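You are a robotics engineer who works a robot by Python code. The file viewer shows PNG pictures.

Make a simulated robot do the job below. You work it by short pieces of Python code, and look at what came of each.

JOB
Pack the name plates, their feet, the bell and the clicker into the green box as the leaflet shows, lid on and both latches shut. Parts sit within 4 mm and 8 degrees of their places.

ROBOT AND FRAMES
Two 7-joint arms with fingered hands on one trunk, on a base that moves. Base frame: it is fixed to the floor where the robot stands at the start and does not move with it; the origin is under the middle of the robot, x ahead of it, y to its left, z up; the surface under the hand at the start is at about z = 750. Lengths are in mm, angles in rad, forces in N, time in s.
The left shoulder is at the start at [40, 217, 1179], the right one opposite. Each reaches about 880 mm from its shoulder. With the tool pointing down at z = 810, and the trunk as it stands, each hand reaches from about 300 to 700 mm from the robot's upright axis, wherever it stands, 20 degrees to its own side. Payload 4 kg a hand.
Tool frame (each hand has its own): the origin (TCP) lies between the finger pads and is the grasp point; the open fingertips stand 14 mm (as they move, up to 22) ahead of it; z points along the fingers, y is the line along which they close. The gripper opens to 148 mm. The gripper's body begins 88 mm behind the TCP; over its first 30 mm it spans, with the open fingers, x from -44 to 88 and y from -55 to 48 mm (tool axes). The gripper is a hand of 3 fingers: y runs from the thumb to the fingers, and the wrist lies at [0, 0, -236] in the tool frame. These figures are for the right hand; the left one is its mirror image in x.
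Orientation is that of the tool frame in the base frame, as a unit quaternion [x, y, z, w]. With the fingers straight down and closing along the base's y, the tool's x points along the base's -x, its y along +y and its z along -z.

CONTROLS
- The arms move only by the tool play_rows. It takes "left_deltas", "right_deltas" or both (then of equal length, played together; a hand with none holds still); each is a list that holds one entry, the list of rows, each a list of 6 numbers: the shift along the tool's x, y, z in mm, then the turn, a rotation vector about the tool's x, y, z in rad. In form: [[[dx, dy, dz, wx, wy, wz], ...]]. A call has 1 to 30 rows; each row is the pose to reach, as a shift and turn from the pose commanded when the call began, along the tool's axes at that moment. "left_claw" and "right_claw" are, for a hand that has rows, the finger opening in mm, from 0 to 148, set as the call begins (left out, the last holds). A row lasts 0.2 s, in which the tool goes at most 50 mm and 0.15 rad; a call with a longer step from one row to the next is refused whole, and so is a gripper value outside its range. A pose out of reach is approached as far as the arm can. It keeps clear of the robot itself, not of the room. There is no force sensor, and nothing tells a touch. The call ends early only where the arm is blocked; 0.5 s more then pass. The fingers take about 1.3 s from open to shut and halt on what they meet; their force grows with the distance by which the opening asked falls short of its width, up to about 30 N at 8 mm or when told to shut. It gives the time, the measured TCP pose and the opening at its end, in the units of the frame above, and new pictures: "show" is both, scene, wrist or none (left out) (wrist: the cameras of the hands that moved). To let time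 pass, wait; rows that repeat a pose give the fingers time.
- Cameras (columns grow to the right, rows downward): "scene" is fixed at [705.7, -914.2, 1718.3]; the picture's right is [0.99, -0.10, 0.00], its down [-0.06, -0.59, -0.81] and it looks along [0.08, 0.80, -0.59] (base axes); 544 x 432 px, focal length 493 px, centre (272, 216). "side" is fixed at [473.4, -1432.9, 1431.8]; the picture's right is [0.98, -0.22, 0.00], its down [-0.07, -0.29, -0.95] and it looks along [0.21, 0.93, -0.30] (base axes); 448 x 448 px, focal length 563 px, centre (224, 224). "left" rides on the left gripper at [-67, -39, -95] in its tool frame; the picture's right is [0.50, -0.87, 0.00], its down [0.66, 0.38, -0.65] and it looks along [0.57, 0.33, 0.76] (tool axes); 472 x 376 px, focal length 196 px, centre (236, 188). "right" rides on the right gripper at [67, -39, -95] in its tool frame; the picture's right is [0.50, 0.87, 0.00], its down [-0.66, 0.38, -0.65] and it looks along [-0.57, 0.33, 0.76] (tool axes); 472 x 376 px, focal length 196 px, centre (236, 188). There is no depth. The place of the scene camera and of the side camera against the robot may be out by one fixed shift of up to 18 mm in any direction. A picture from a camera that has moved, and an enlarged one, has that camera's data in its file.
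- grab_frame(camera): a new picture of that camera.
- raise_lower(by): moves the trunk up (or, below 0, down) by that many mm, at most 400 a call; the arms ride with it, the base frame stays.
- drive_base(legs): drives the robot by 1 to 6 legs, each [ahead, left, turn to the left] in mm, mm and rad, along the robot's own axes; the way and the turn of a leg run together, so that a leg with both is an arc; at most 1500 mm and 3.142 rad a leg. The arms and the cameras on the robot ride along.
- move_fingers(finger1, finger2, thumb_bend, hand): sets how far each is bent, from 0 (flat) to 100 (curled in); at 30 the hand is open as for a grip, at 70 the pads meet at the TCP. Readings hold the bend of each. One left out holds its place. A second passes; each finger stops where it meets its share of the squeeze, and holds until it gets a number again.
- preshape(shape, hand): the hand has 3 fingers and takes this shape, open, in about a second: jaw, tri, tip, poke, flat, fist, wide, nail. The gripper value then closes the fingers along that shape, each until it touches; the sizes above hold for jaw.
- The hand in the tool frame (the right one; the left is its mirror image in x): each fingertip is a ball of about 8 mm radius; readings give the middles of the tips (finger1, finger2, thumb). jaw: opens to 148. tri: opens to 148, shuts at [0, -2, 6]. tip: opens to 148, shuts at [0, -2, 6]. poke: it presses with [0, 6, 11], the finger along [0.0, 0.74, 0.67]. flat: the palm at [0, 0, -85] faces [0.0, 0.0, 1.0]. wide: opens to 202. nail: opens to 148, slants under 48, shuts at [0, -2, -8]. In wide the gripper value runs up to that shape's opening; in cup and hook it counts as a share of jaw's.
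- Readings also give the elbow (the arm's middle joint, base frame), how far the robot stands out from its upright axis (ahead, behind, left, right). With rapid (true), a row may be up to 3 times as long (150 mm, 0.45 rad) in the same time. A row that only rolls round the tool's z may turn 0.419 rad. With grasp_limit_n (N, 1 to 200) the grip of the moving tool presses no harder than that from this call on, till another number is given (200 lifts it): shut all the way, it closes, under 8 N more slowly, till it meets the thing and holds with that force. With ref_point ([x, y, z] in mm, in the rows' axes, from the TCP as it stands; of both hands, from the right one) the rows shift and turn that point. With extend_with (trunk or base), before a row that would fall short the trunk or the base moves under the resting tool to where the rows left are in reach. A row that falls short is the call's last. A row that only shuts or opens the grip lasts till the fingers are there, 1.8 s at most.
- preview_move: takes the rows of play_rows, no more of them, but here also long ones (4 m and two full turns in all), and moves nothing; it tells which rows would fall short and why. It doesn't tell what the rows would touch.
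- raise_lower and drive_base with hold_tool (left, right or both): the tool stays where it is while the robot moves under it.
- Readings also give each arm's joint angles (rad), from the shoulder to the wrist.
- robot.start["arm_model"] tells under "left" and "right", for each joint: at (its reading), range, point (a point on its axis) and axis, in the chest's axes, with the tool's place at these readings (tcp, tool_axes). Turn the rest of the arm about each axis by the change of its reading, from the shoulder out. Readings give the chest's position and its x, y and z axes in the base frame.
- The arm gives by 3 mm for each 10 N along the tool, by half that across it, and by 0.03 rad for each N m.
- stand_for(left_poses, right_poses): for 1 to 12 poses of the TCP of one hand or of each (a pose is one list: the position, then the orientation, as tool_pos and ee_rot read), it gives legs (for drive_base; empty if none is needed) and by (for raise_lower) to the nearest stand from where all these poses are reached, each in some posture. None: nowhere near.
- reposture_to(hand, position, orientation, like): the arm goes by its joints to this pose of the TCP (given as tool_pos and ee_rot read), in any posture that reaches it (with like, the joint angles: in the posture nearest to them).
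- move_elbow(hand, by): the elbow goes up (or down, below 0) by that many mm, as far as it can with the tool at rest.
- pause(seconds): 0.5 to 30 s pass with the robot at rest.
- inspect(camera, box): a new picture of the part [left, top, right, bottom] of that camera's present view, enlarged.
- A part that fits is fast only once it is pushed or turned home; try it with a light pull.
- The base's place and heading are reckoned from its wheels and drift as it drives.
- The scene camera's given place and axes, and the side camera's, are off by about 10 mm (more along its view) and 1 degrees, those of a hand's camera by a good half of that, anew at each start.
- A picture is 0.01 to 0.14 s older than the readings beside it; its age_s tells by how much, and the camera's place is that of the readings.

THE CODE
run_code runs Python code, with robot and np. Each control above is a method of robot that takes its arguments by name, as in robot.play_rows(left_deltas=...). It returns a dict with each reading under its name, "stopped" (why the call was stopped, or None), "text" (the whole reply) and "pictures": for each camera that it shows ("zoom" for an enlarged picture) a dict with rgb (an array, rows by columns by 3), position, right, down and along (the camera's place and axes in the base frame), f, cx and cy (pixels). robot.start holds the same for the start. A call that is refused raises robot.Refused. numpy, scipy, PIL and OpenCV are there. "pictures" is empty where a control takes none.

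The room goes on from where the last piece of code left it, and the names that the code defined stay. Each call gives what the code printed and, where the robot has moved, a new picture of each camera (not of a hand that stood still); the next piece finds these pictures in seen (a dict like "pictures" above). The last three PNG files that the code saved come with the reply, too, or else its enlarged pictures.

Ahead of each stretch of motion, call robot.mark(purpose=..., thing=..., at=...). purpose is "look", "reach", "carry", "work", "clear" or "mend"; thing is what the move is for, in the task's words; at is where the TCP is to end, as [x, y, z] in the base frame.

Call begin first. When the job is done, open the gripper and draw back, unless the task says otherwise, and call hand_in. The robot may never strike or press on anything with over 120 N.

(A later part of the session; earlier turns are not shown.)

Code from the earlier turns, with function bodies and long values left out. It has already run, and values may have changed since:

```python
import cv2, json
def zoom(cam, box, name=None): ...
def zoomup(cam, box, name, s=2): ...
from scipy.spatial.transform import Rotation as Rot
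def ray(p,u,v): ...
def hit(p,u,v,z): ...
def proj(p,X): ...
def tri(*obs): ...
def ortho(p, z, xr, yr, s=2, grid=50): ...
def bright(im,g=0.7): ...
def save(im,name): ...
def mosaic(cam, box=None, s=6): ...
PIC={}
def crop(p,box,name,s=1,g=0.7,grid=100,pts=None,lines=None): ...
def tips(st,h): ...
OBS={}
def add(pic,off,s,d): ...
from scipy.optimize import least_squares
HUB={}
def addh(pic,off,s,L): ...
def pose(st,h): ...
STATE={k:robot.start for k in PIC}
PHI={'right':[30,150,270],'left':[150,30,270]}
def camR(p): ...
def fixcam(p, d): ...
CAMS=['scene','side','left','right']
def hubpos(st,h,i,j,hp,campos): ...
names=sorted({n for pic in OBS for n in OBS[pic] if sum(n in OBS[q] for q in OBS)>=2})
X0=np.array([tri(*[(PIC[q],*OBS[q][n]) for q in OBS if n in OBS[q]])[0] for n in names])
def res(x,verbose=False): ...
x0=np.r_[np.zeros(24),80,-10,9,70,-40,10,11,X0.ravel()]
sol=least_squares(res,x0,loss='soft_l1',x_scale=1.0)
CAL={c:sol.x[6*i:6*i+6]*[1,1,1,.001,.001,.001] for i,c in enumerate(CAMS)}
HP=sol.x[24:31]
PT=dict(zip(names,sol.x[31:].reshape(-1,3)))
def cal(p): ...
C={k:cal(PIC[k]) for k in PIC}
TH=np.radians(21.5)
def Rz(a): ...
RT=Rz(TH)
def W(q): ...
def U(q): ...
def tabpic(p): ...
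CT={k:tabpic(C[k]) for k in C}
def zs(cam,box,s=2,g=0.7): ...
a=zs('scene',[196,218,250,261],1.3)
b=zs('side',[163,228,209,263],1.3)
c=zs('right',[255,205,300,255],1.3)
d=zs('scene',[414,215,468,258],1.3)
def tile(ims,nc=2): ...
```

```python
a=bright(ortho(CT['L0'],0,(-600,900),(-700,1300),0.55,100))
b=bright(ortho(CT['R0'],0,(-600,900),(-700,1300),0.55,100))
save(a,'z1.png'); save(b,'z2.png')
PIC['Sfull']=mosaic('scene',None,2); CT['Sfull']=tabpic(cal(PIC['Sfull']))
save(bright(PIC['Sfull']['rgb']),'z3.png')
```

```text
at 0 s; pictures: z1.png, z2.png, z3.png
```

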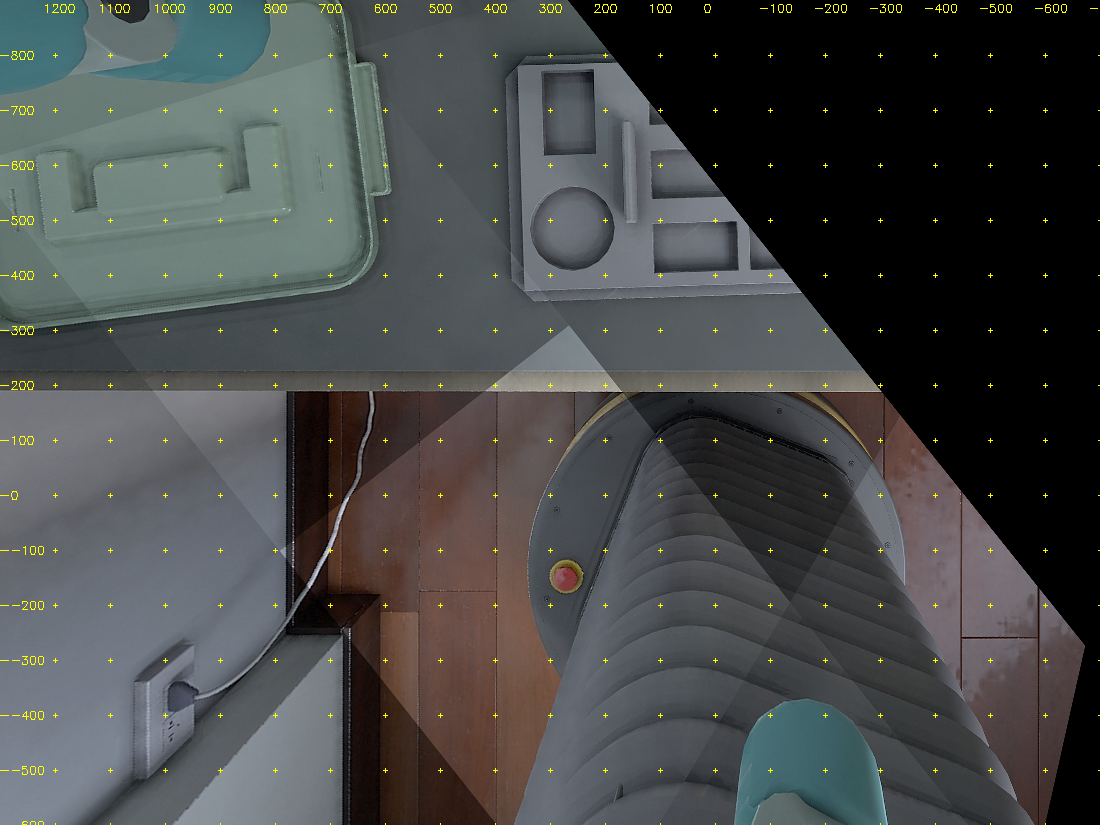

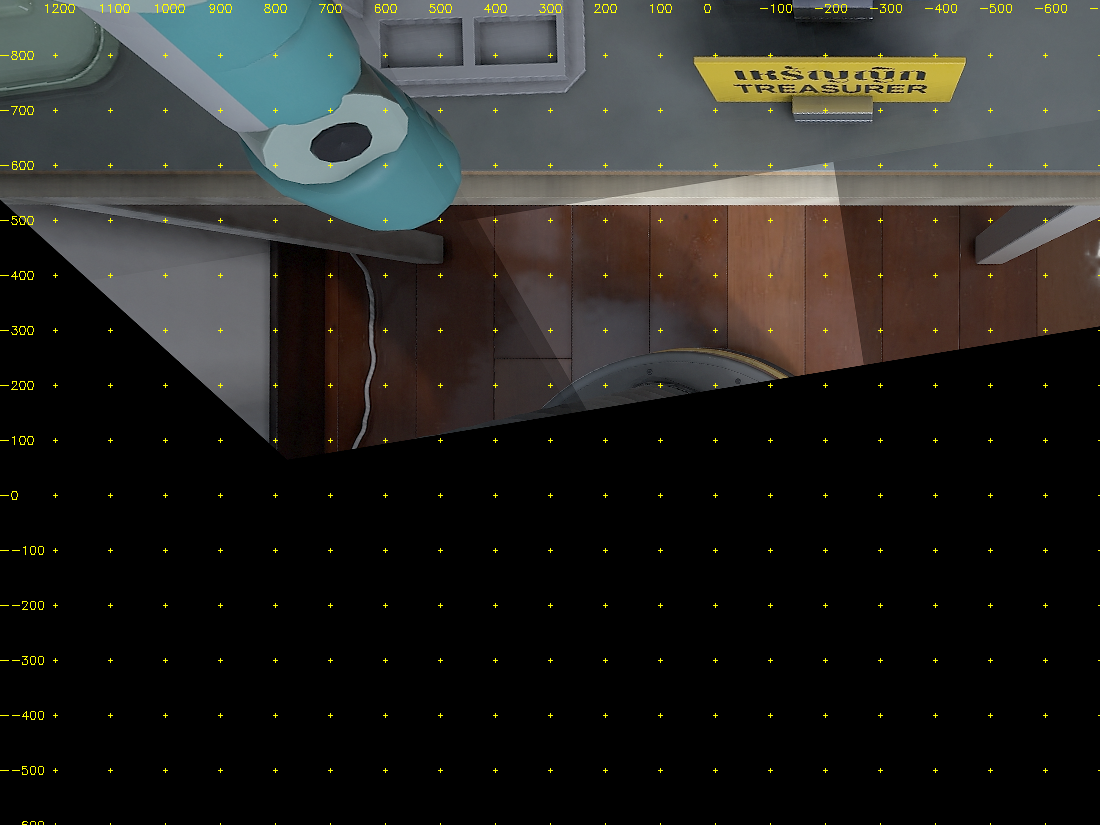

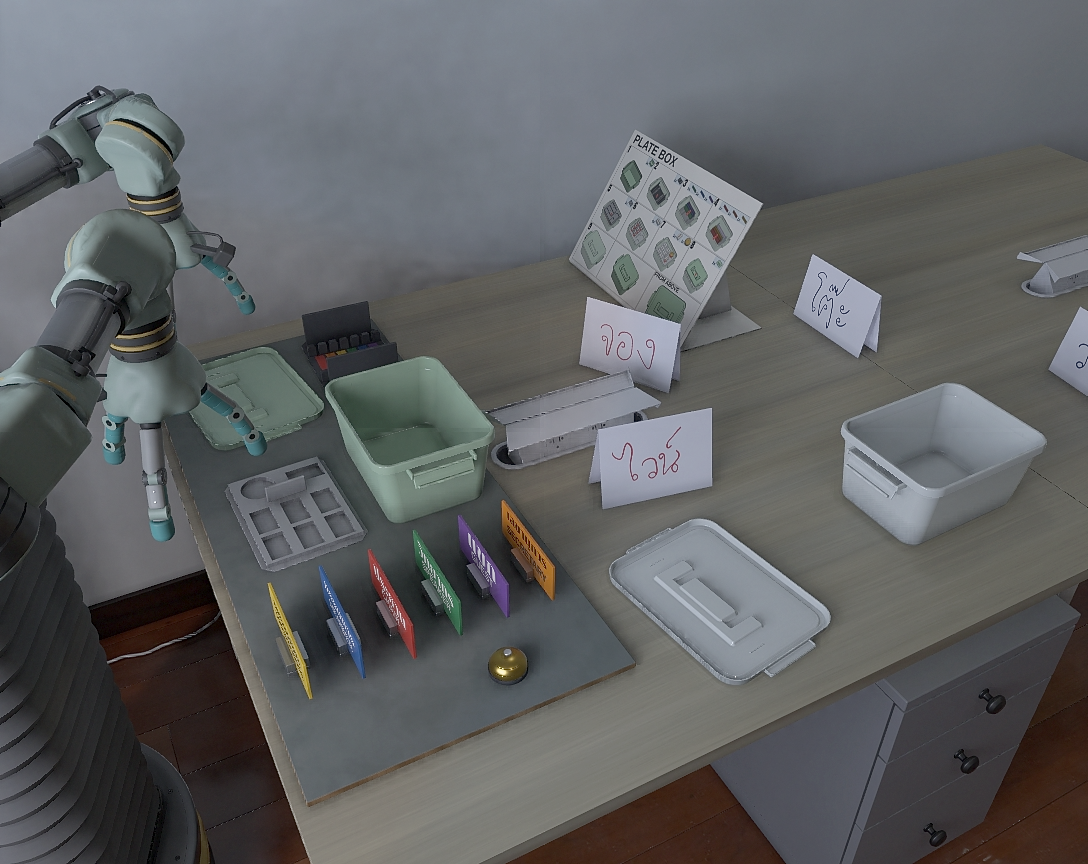

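```python
def rrect(cx,cy,a,b,r,z,ang=0,n=8):
    P=[]
    for k,(sx,sy) in enumerate([(1,1),(-1,1),(-1,-1),(1,-1)]):
        for t in np.linspace(0,np.pi/2,n)+k*np.pi/2:
            P.append([sx*(a-r)+r*np.cos(t),sy*(b-r)+r*np.sin(t),0])
    P.append(P[0]); return np.array(P)@Rz(ang).T+[cx,cy,z]
PIC['Dfull']=mosaic('side',None,2)
L=[rrect(0,0,190,130,50,z) for z in (250,500,750,900)]
crop(cal(PIC['Sfull']),[0,300,500,864],'z1.png',1.5,lines=L,g=0.5)
crop(cal(PIC['Dfull']),[0,200,400,896],'z2.png',1.3,lines=L,g=0.5)
a=bright(ortho(CT['S0'],766,(640,840),(260,500),3,20),0.45); b=bright(ortho(CT['L0'],766,(640,840),(260,500),3,20),0.45); c=bright(ortho(CT['D0'],766,(640,840),(260,500),3,20),0.45)
save(tile([a,b,c]),'z3.png')
```

```text
at 0 s; pictures: z1.png, z2.png, z3.png
```

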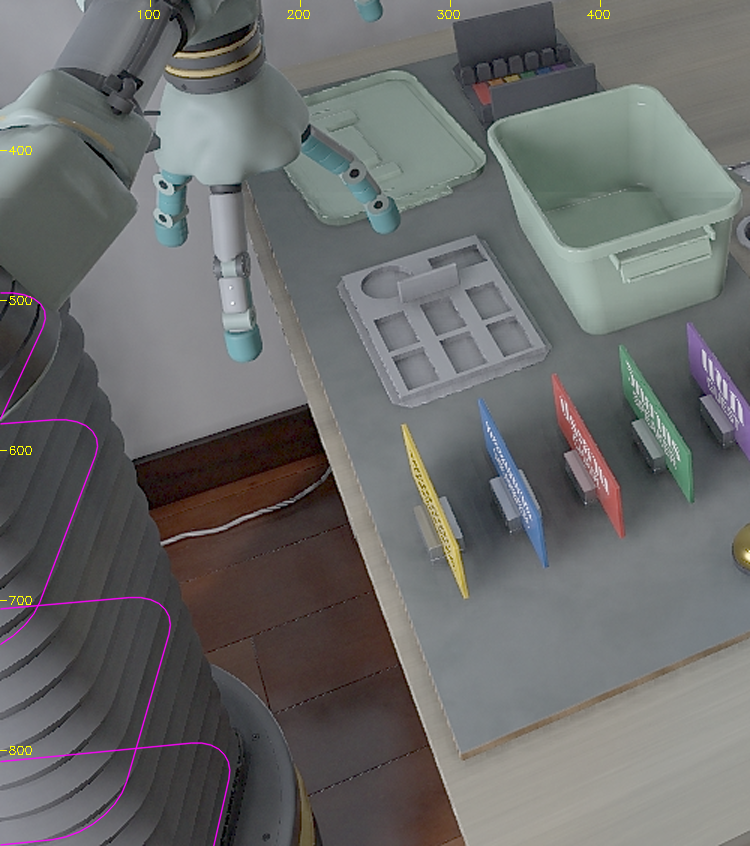

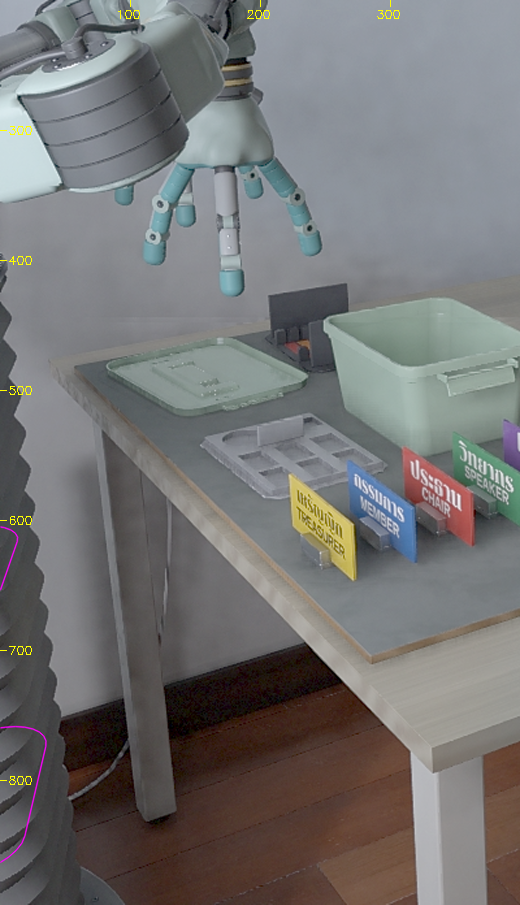

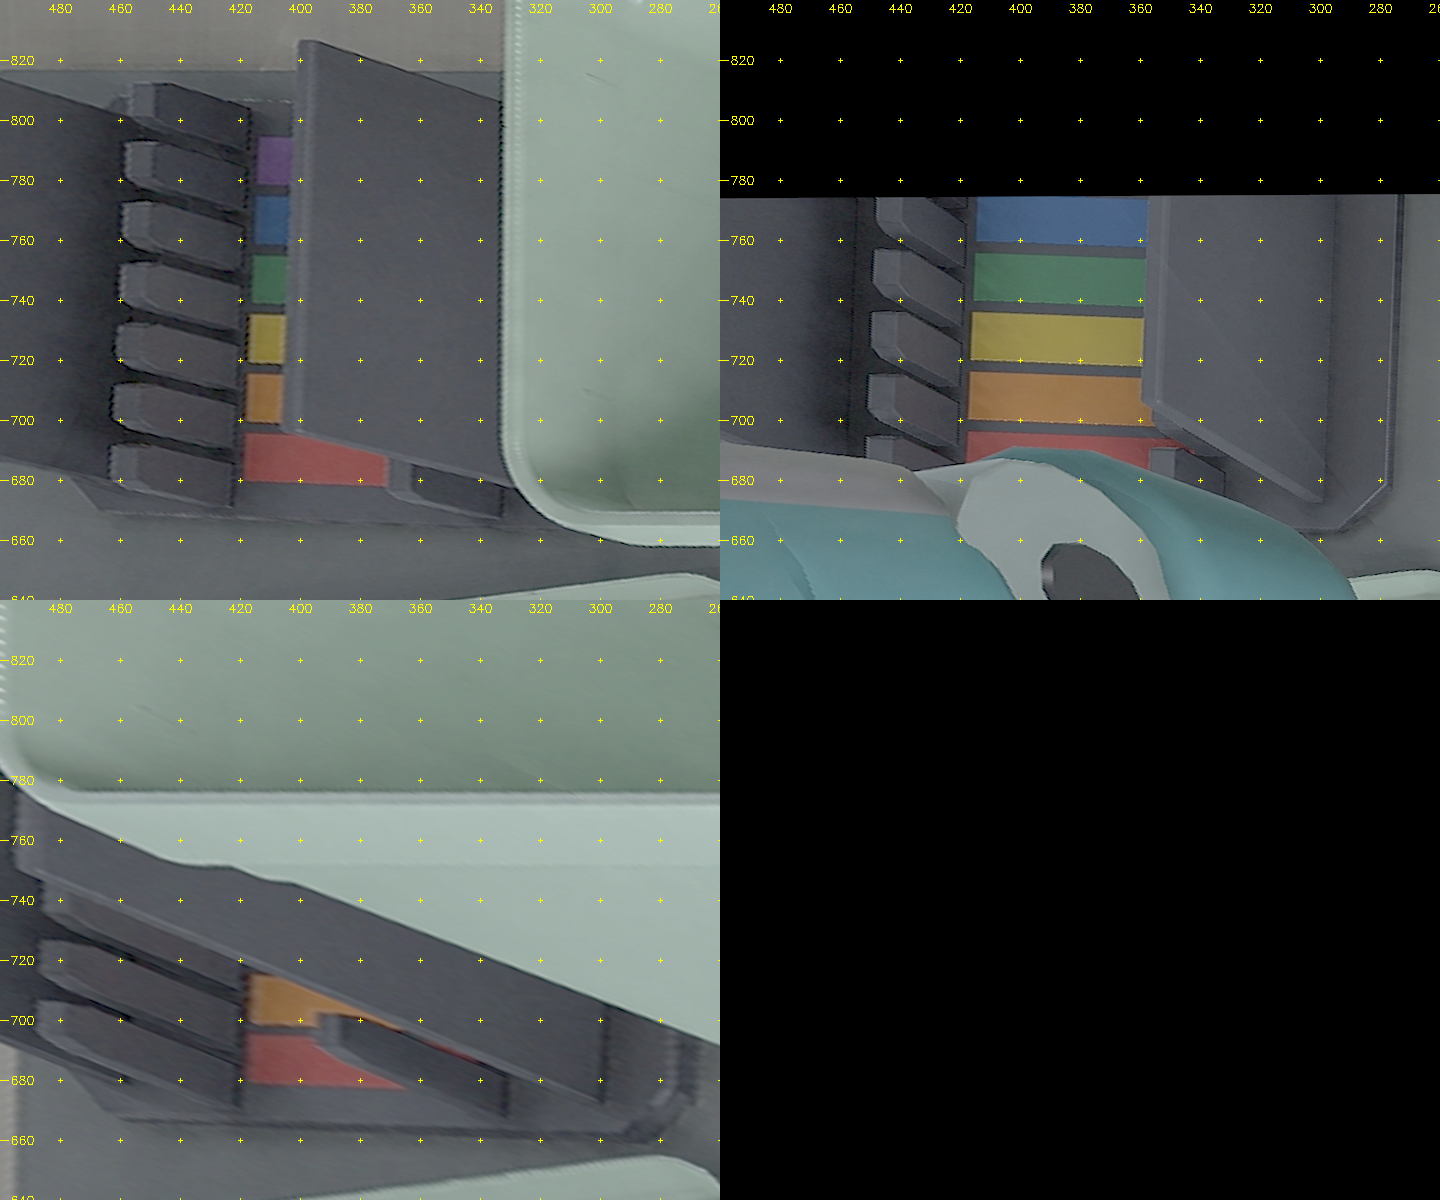

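```python
AM=robot.start['arm_model']
def fk(h,q):
    m=AM[h]; R=np.eye(3); t=np.zeros(3); pts=[]
    for i in range(7):
        a=np.array(m['axis'][i]); a=a/np.linalg.norm(a); p=np.array(m['point'][i])
        pts.append(R@p+t)
        Ri=Rot.from_rotvec(a*(q[i]-m['at'][i])).as_matrix()
        t=R@(p-Ri@p)+t; R=R@Ri
    return R@np.array(m['tcp'])+t, R@np.array(m['tool_axes']).T, np.array(pts)
def ik(h,P,R,q0,w=0.02):
    lo,hi=np.array(AM[h]['range']).T
    def f(q):
        p,r,_=fk(h,q)
        return np.r_[p-P,300*Rot.from_matrix(r@R.T).as_rotvec(),w*(q-q0)*[10,10,10,1,5,5,1]]
    s=least_squares(f,np.clip(q0,lo+.03,hi-.03),bounds=(lo+.02,hi-.02))
    return s.x, np.linalg.norm(s.fun[:6])
def down(yaw_deg):
    # tool pointing down; yaw = direction of tool y (thumb->fingers) in table frame, deg from +u
    a=np.radians(yaw_deg); y=np.array([np.cos(a),np.sin(a),0]); z=np.array([0,0,-1.]); return np.stack([np.cross(y,z),y,z],1)
def check(stand,L,dz=0):
    bu,bv,hd=stand; Rb=Rz(np.radians(hd)); c=np.array([bu,bv,1177.9+dz])+Rb@[5,2,0]
    qs={h:np.array(AM[h]['at']) for h in AM}
    for name,h,P,yaw in L:
        q,e=ik(h,Rb.T@(np.array(P)-c),Rb.T@down(yaw),qs[h]); qs[h]=q
        el=Rb@fk(h,q)[2][3]+c
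        print(f'{name:12s}{h:6s} err {e:5.1f} q',np.array2string(q,precision=2),'elbow',el)
L=[('rackA','left',(740,460,825),90),('rackA up','left',(740,400,970),90),('boxA','left',(716,115,828),90),
('purple','right',(708,-236,825),180),('up','right',(708,-236,960),180),('slotP','right',(766,35,835),180),('orange','right',(773,-236,825),180),('yellow','right',(447,-243,825),180),('yel up','right',(447,-243,960),180),('slotR','right',(666,35,835),180),
('tray','right',(524,62,795),90),('tray2','right',(620,30,930),180),('trayB','right',(716,-5,865),270),
('foot','right',(773,-236,780),180),('pocket','right',(762,100,855),180),('bell','right',(671,-381,780),180),('bellB','right',(750,-40,855),180),
('click','left',(715,205,775),90),('clickB','left',(676,-40,855),90),('lid','left',(520,330,780),180),('lidB','left',(700,35,895),180)]
check((137,70,4),L,-60)
```

```text
rackA       left   err   0.0 q [ 1.45  0.6  -1.52  0.9  -2.2   1.81 -1.9 ] elbow [ 463.7  494.3 1083.5]
rackA up    left   err   0.0 q [ 1.69  0.54 -1.51  1.   -2.29  2.15 -1.93] elbow [ 474.7  475.5 1161.2]
boxA        left   err   0.0 q [ 1.46  0.09 -1.55  1.08 -2.26  1.85 -1.23] elbow [ 524.7  318.  1079.2]
purple      right  err   0.0 q [ 1.47  0.85 -1.6   1.43 -2.16  1.76  0.11] elbow [ 470.1 -379.  1092.6]
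up          right  err   0.0 q [ 1.7   0.85 -1.55  1.42 -2.23  2.11 -0.08] elbow [ 470.3 -377.3 1155.3]
slotP       right  err   0.0 q [ 1.49  0.17 -1.57  0.93 -2.2   1.83  0.26] elbow [ 556.9 -149.5 1089.2]
orange      right  err   0.0 q [ 1.46  0.67 -1.57  1.02 -2.16  1.78 -0.13] elbow [ 508.9 -323.  1087.7]
yellow      right  err   0.0 q [ 1.4   1.37 -1.64  2.47 -2.32  1.75  0.64] elbow [ 315.4 -486.5 1099.4]
yel up      right  err   0.0 q [ 1.71  1.36 -1.39  2.46 -2.06  2.18  0.43] elbow [ 319.4 -485.  1138.7]
slotR       right  err   0.0 q [ 1.45  0.36 -1.55  1.53 -2.28  1.88  0.64] elbow [ 548.  -218.2 1079.3]
tray        right  err   0.0 q [ 1.36  0.35 -1.63  2.02 -2.39  1.87  2.72] elbow [ 543.  -216.4 1045.7]
tray2       right  err   0.0 q [ 1.6   0.41 -1.47  1.75 -2.21  2.06  0.71] elbow [ 545.2 -237.5 1134.9]
trayB       right  err   0.0 q [ 1.5   0.39 -1.52  1.35 -2.26  1.93 -1.17] elbow [ 547.5 -227.7 1098.7]
foot        right  err   0.0 q [ 1.37  0.64 -1.52  0.97 -2.19  1.71 -0.12] elbow [ 508.8 -315.9 1059. ]
pocket      right  err   0.0 q [ 1.5  -0.   -1.53  0.76 -2.25  1.89  0.23] elbow [ 553.2  -85.5 1097.4]
bell        right  err   0.0 q [ 1.35  1.09 -1.58  1.33 -2.11  1.62 -0.16] elbow [ 404.2 -437.6 1076.3]
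bellB       right  err   0.0 q [ 1.52  0.4  -1.57  1.19 -2.2   1.86  0.27] elbow [ 546.7 -231.4 1101.1]
click       left   err   0.0 q [ 1.37  0.28 -1.57  1.18 -2.26  1.74 -1.27] elbow [ 507.7  388.2 1049.5]
clickB      left   err   0.0 q [ 1.5  -0.27 -1.55  0.85 -2.25  1.89 -1.13] elbow [ 512.2  186.3 1096.6]
lid         left   err   0.0 q [ 1.36  0.89 -1.67  2.12 -2.34  1.7   0.66] elbow [ 389.5  571.9 1065.2]
lidB        left   err   0.0 q [ 1.59 -0.09 -1.57  0.99 -2.18  1.93  0.38] elbow [ 526.1  253.5 1126.4]
at 0 s; pictures: none, as the robot has not moved
```

```python
robot.mark(purpose='reach',thing='plate rack',at=[354,483,1077])
st=robot.drive_base(legs=[[118,90.7,0.428]])
print(st['text'])
```

```text
t: 1.8
left_tool_pos: [349.0, 479.8, 1078.4]
left_ee_rot: [-0.215, 0.977, 0.001, 0.0]
left_opening: 147.8
left_shape: jaw
left_bend: [30.0, 30.0, 30.0]
left_fingertips: [[-70.4, 41.0, 6.2], [71.5, 41.1, 5.6], [-0.4, -82.4, 5.7]]
left_joint angles: [1.817, 0.885, -1.396, 2.138, -2.04, 2.239, -1.07]
left_elbow: [149.1, 665.9, 1249.5]
right_tool_pos: [534.6, 204.7, 1091.2]
right_ee_rot: [-0.215, 0.977, 0.002, 0.0]
right_opening: 147.8
right_shape: jaw
right_bend: [30.0, 30.0, 30.0]
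right_fingertips: [[70.6, 41.2, 6.7], [-70.8, 41.1, 5.8], [-0.5, -82.0, 7.0]]
right_joint angles: [1.829, 0.492, -1.428, 1.857, -2.042, 2.183, 2.215]
right_elbow: [575.5, -64.1, 1268.7]
trunk travel left (down, up): [-350.0, 156.0]
robot x, y, heading: [92.8, 113.8, 0.434]
stands out: [522.0, 276.0, 547.0, 429.0]
chest position: [98.0, 110.4, 1178.2]
chest axes: [[0.9069, 0.4214, -0.0025], [-0.4214, 0.9069, 0.0016], [0.0029, -0.0004, 1.0]]
at 2 s; pictures: scene, right, left, side
```

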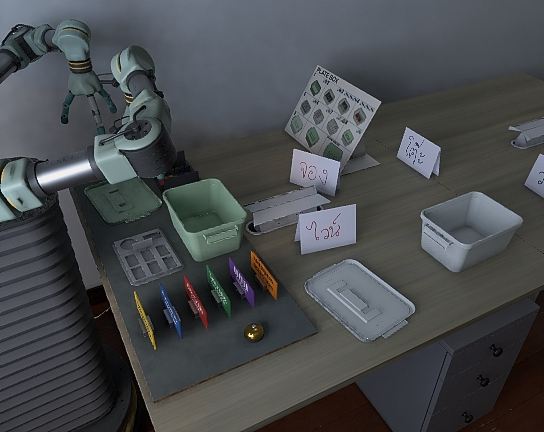

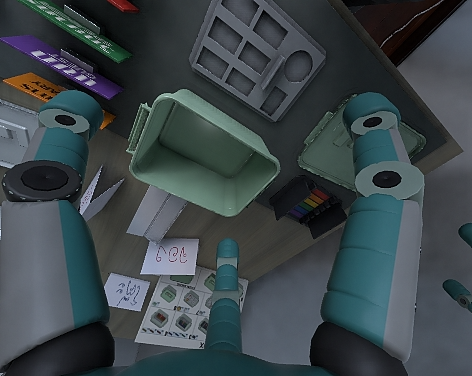

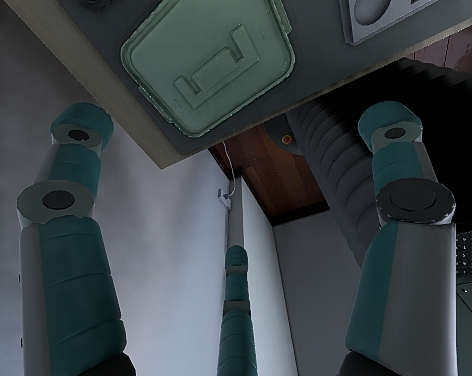

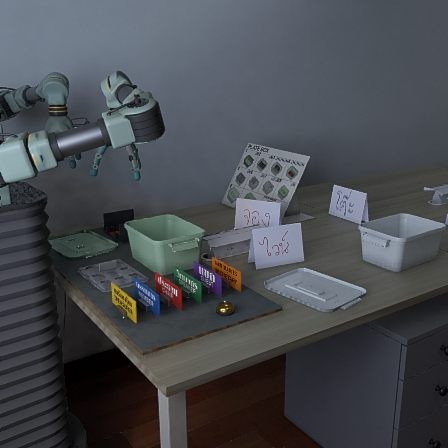

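```python
print(st['right_ee_rot'],st['right_tool_pos'], seen['right']['along'].tolist(), seen['right']['position'].tolist())
PIC['R1']=mosaic('right',[0,0,472,300],5)
PIC['L1']=mosaic('left',[30,0,472,220],4)
PIC['S1']=mosaic('scene',[40,60,260,300])
PIC['D1']=mosaic('side',[20,110,260,300])
for k in ['R1','L1','S1','D1']: STATE[k]=st
PW=np.array([PT[n] for n in names])
crop(cal(PIC['R1']),[850,0,1850,1250],'z1.png',1,pts=PW)
crop(cal(PIC['R1']),[0,0,850,1000],'z2.png',1,pts=PW)
crop(cal(PIC['L1']),[0,0,1768,880],'z3.png',0.7,pts=PW)
```

```text
[-0.215, 0.977, 0.002, 0.0] [534.6, 204.7, 1091.2] [0.3758, 0.5369, -0.7554] [490.5, 140.7, 1185.0]
at 2 s; pictures: z1.png, z2.png, z3.png
```

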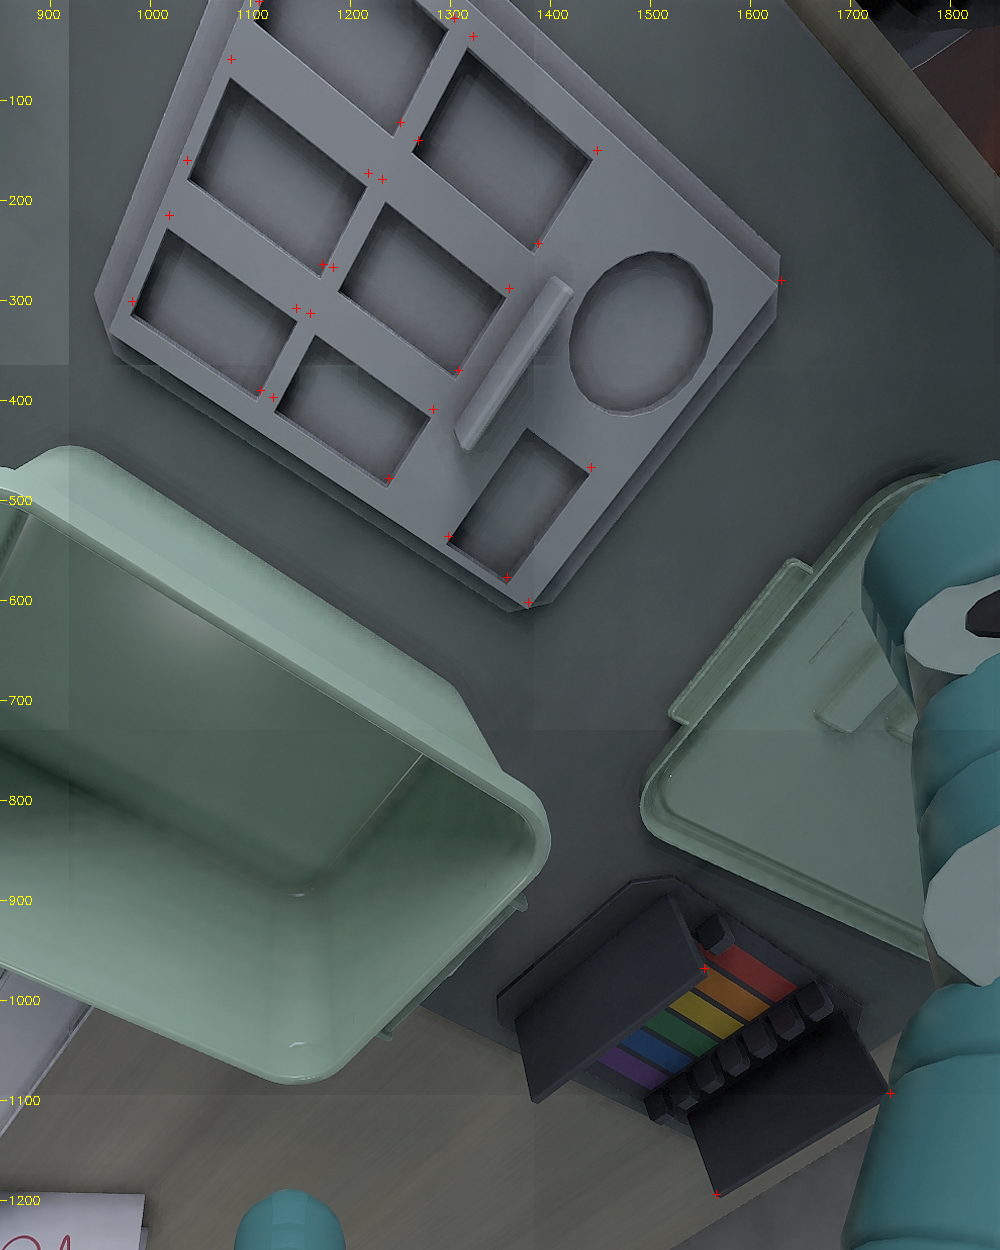

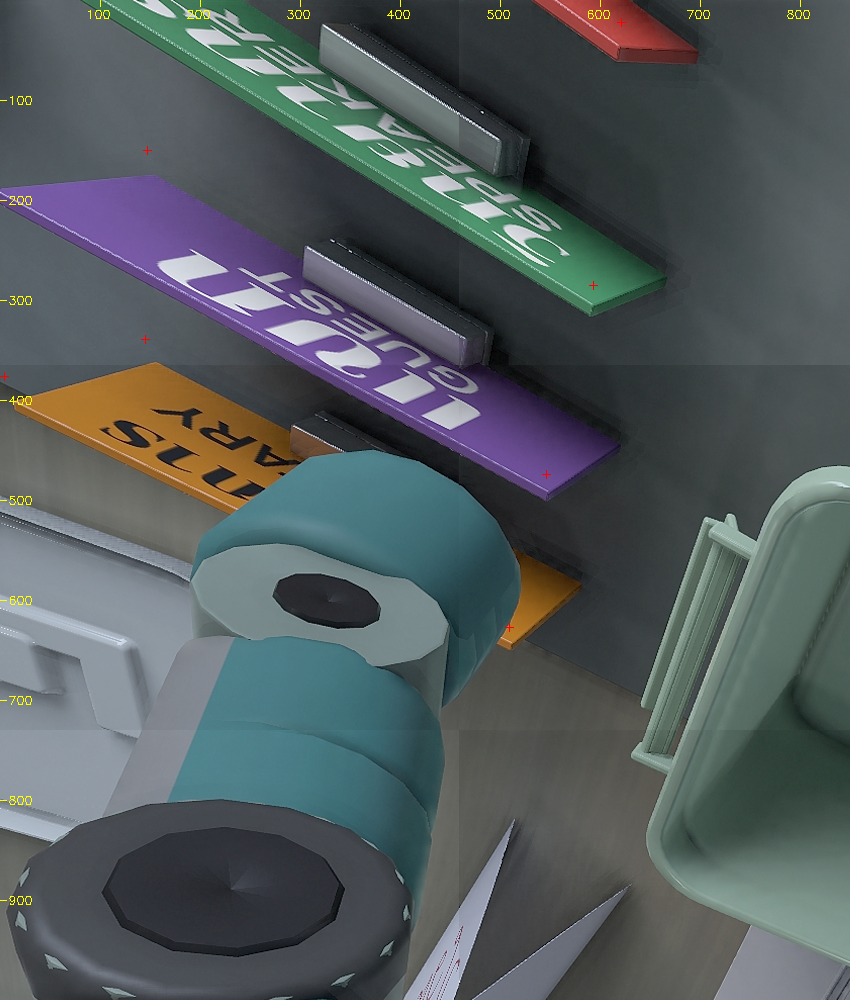

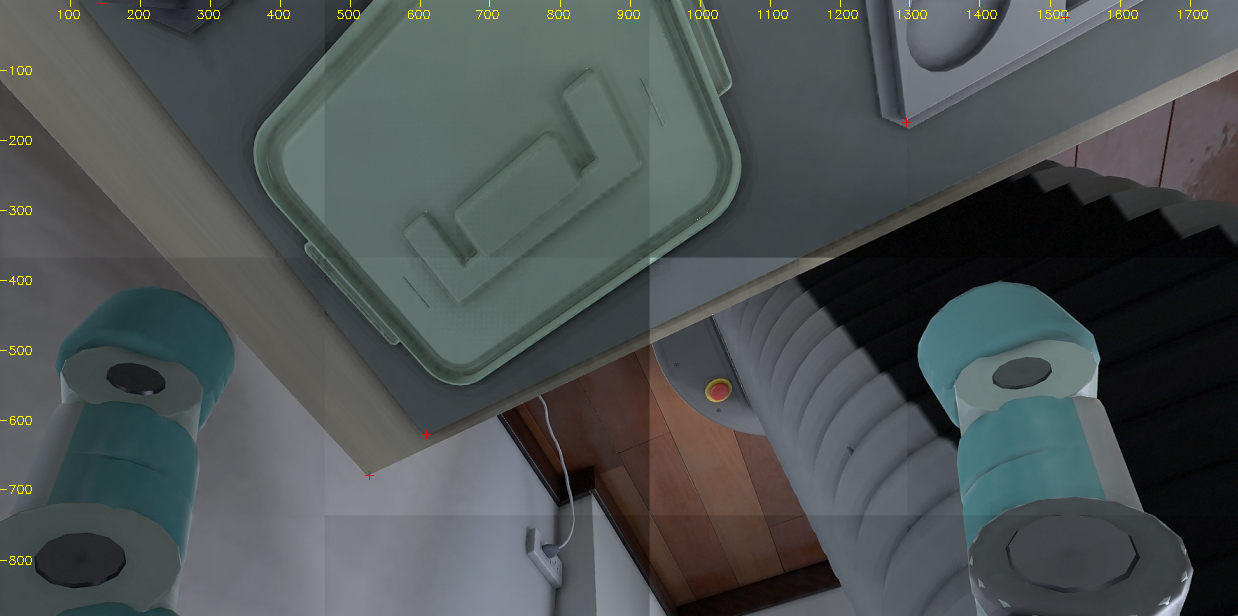

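```python
add('R1',(0,0),1,dict(rTL=(618,48),rBL=(697,50),gTL=(590,305),gBL=(666,273),pTL=(546,492),pBL=(620,441),pBR=(157,175),oBR=(157,362),oTR=(14,402),oBL=(581,582)))
add('R0',(600,380),1.4,dict(yBL=(637,122),bBL=(598,277),rBL=(563,404),gBL=(552,513),pBL=(527,606)))
add('R1',(850,0),1,dict(t00fL=(393,137),t00nL=(447,31),t01nR=(467,47),t01nL=(593,159),t01fL=(534,254),t01fR=(412,152),t10nR=(230,78),t10nL=(367,187),t10fL=(321,278),t10fR=(187,179),t11nR=(385,202),t11nL=(506,297),t11fL=(456,380),t11fR=(338,292),t20nR=(167,228),t20nL=(298,321),t20fL=(258,400),t20fR=(130,315),t21nR=(314,335),t21nL=(431,418),t21fL=(387,488),t21fR=(274,412),tcnR=(527,428),tcnL=(589,474),tcfL=(507,582),tcfR=(446,544),tTnL=(778,287),tTfL=(524,608),rkAn=(890,1093),rkAf=(719,1196)))
add('L0',(0,0),1.1,dict(tcnR=(820,172)))
add('L1',(0,0),0.7,dict(tTnL=(906,120),matNL=(426,434),tabNL=(368,475)))
def hubs(st,cam):
    out=[]
    for h in ['left','right']:
        for i in range(3):
            for j in 'dme': out.append(hubpos(st,h,i,j,HP,cam['position']))
    return np.array(out)
p=cal(PIC['S1']); crop(p,[50,50,750,550],'z1.png',1.7,pts=hubs(st,p),grid=50)
p=cal(PIC['D1']); crop(p,[100,0,850,500],'z2.png',1.6,pts=hubs(st,p),grid=50)
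a=crop(cal(PIC['S0']),[1500,150,1860,1400],None,0.9); b=crop(cal(PIC['R1']),[480,800,1300,1500],None,1.2)
save(tile([a,b]),'z3.png')
```

```text
at 2 s; pictures: z1.png, z2.png, z3.png
```

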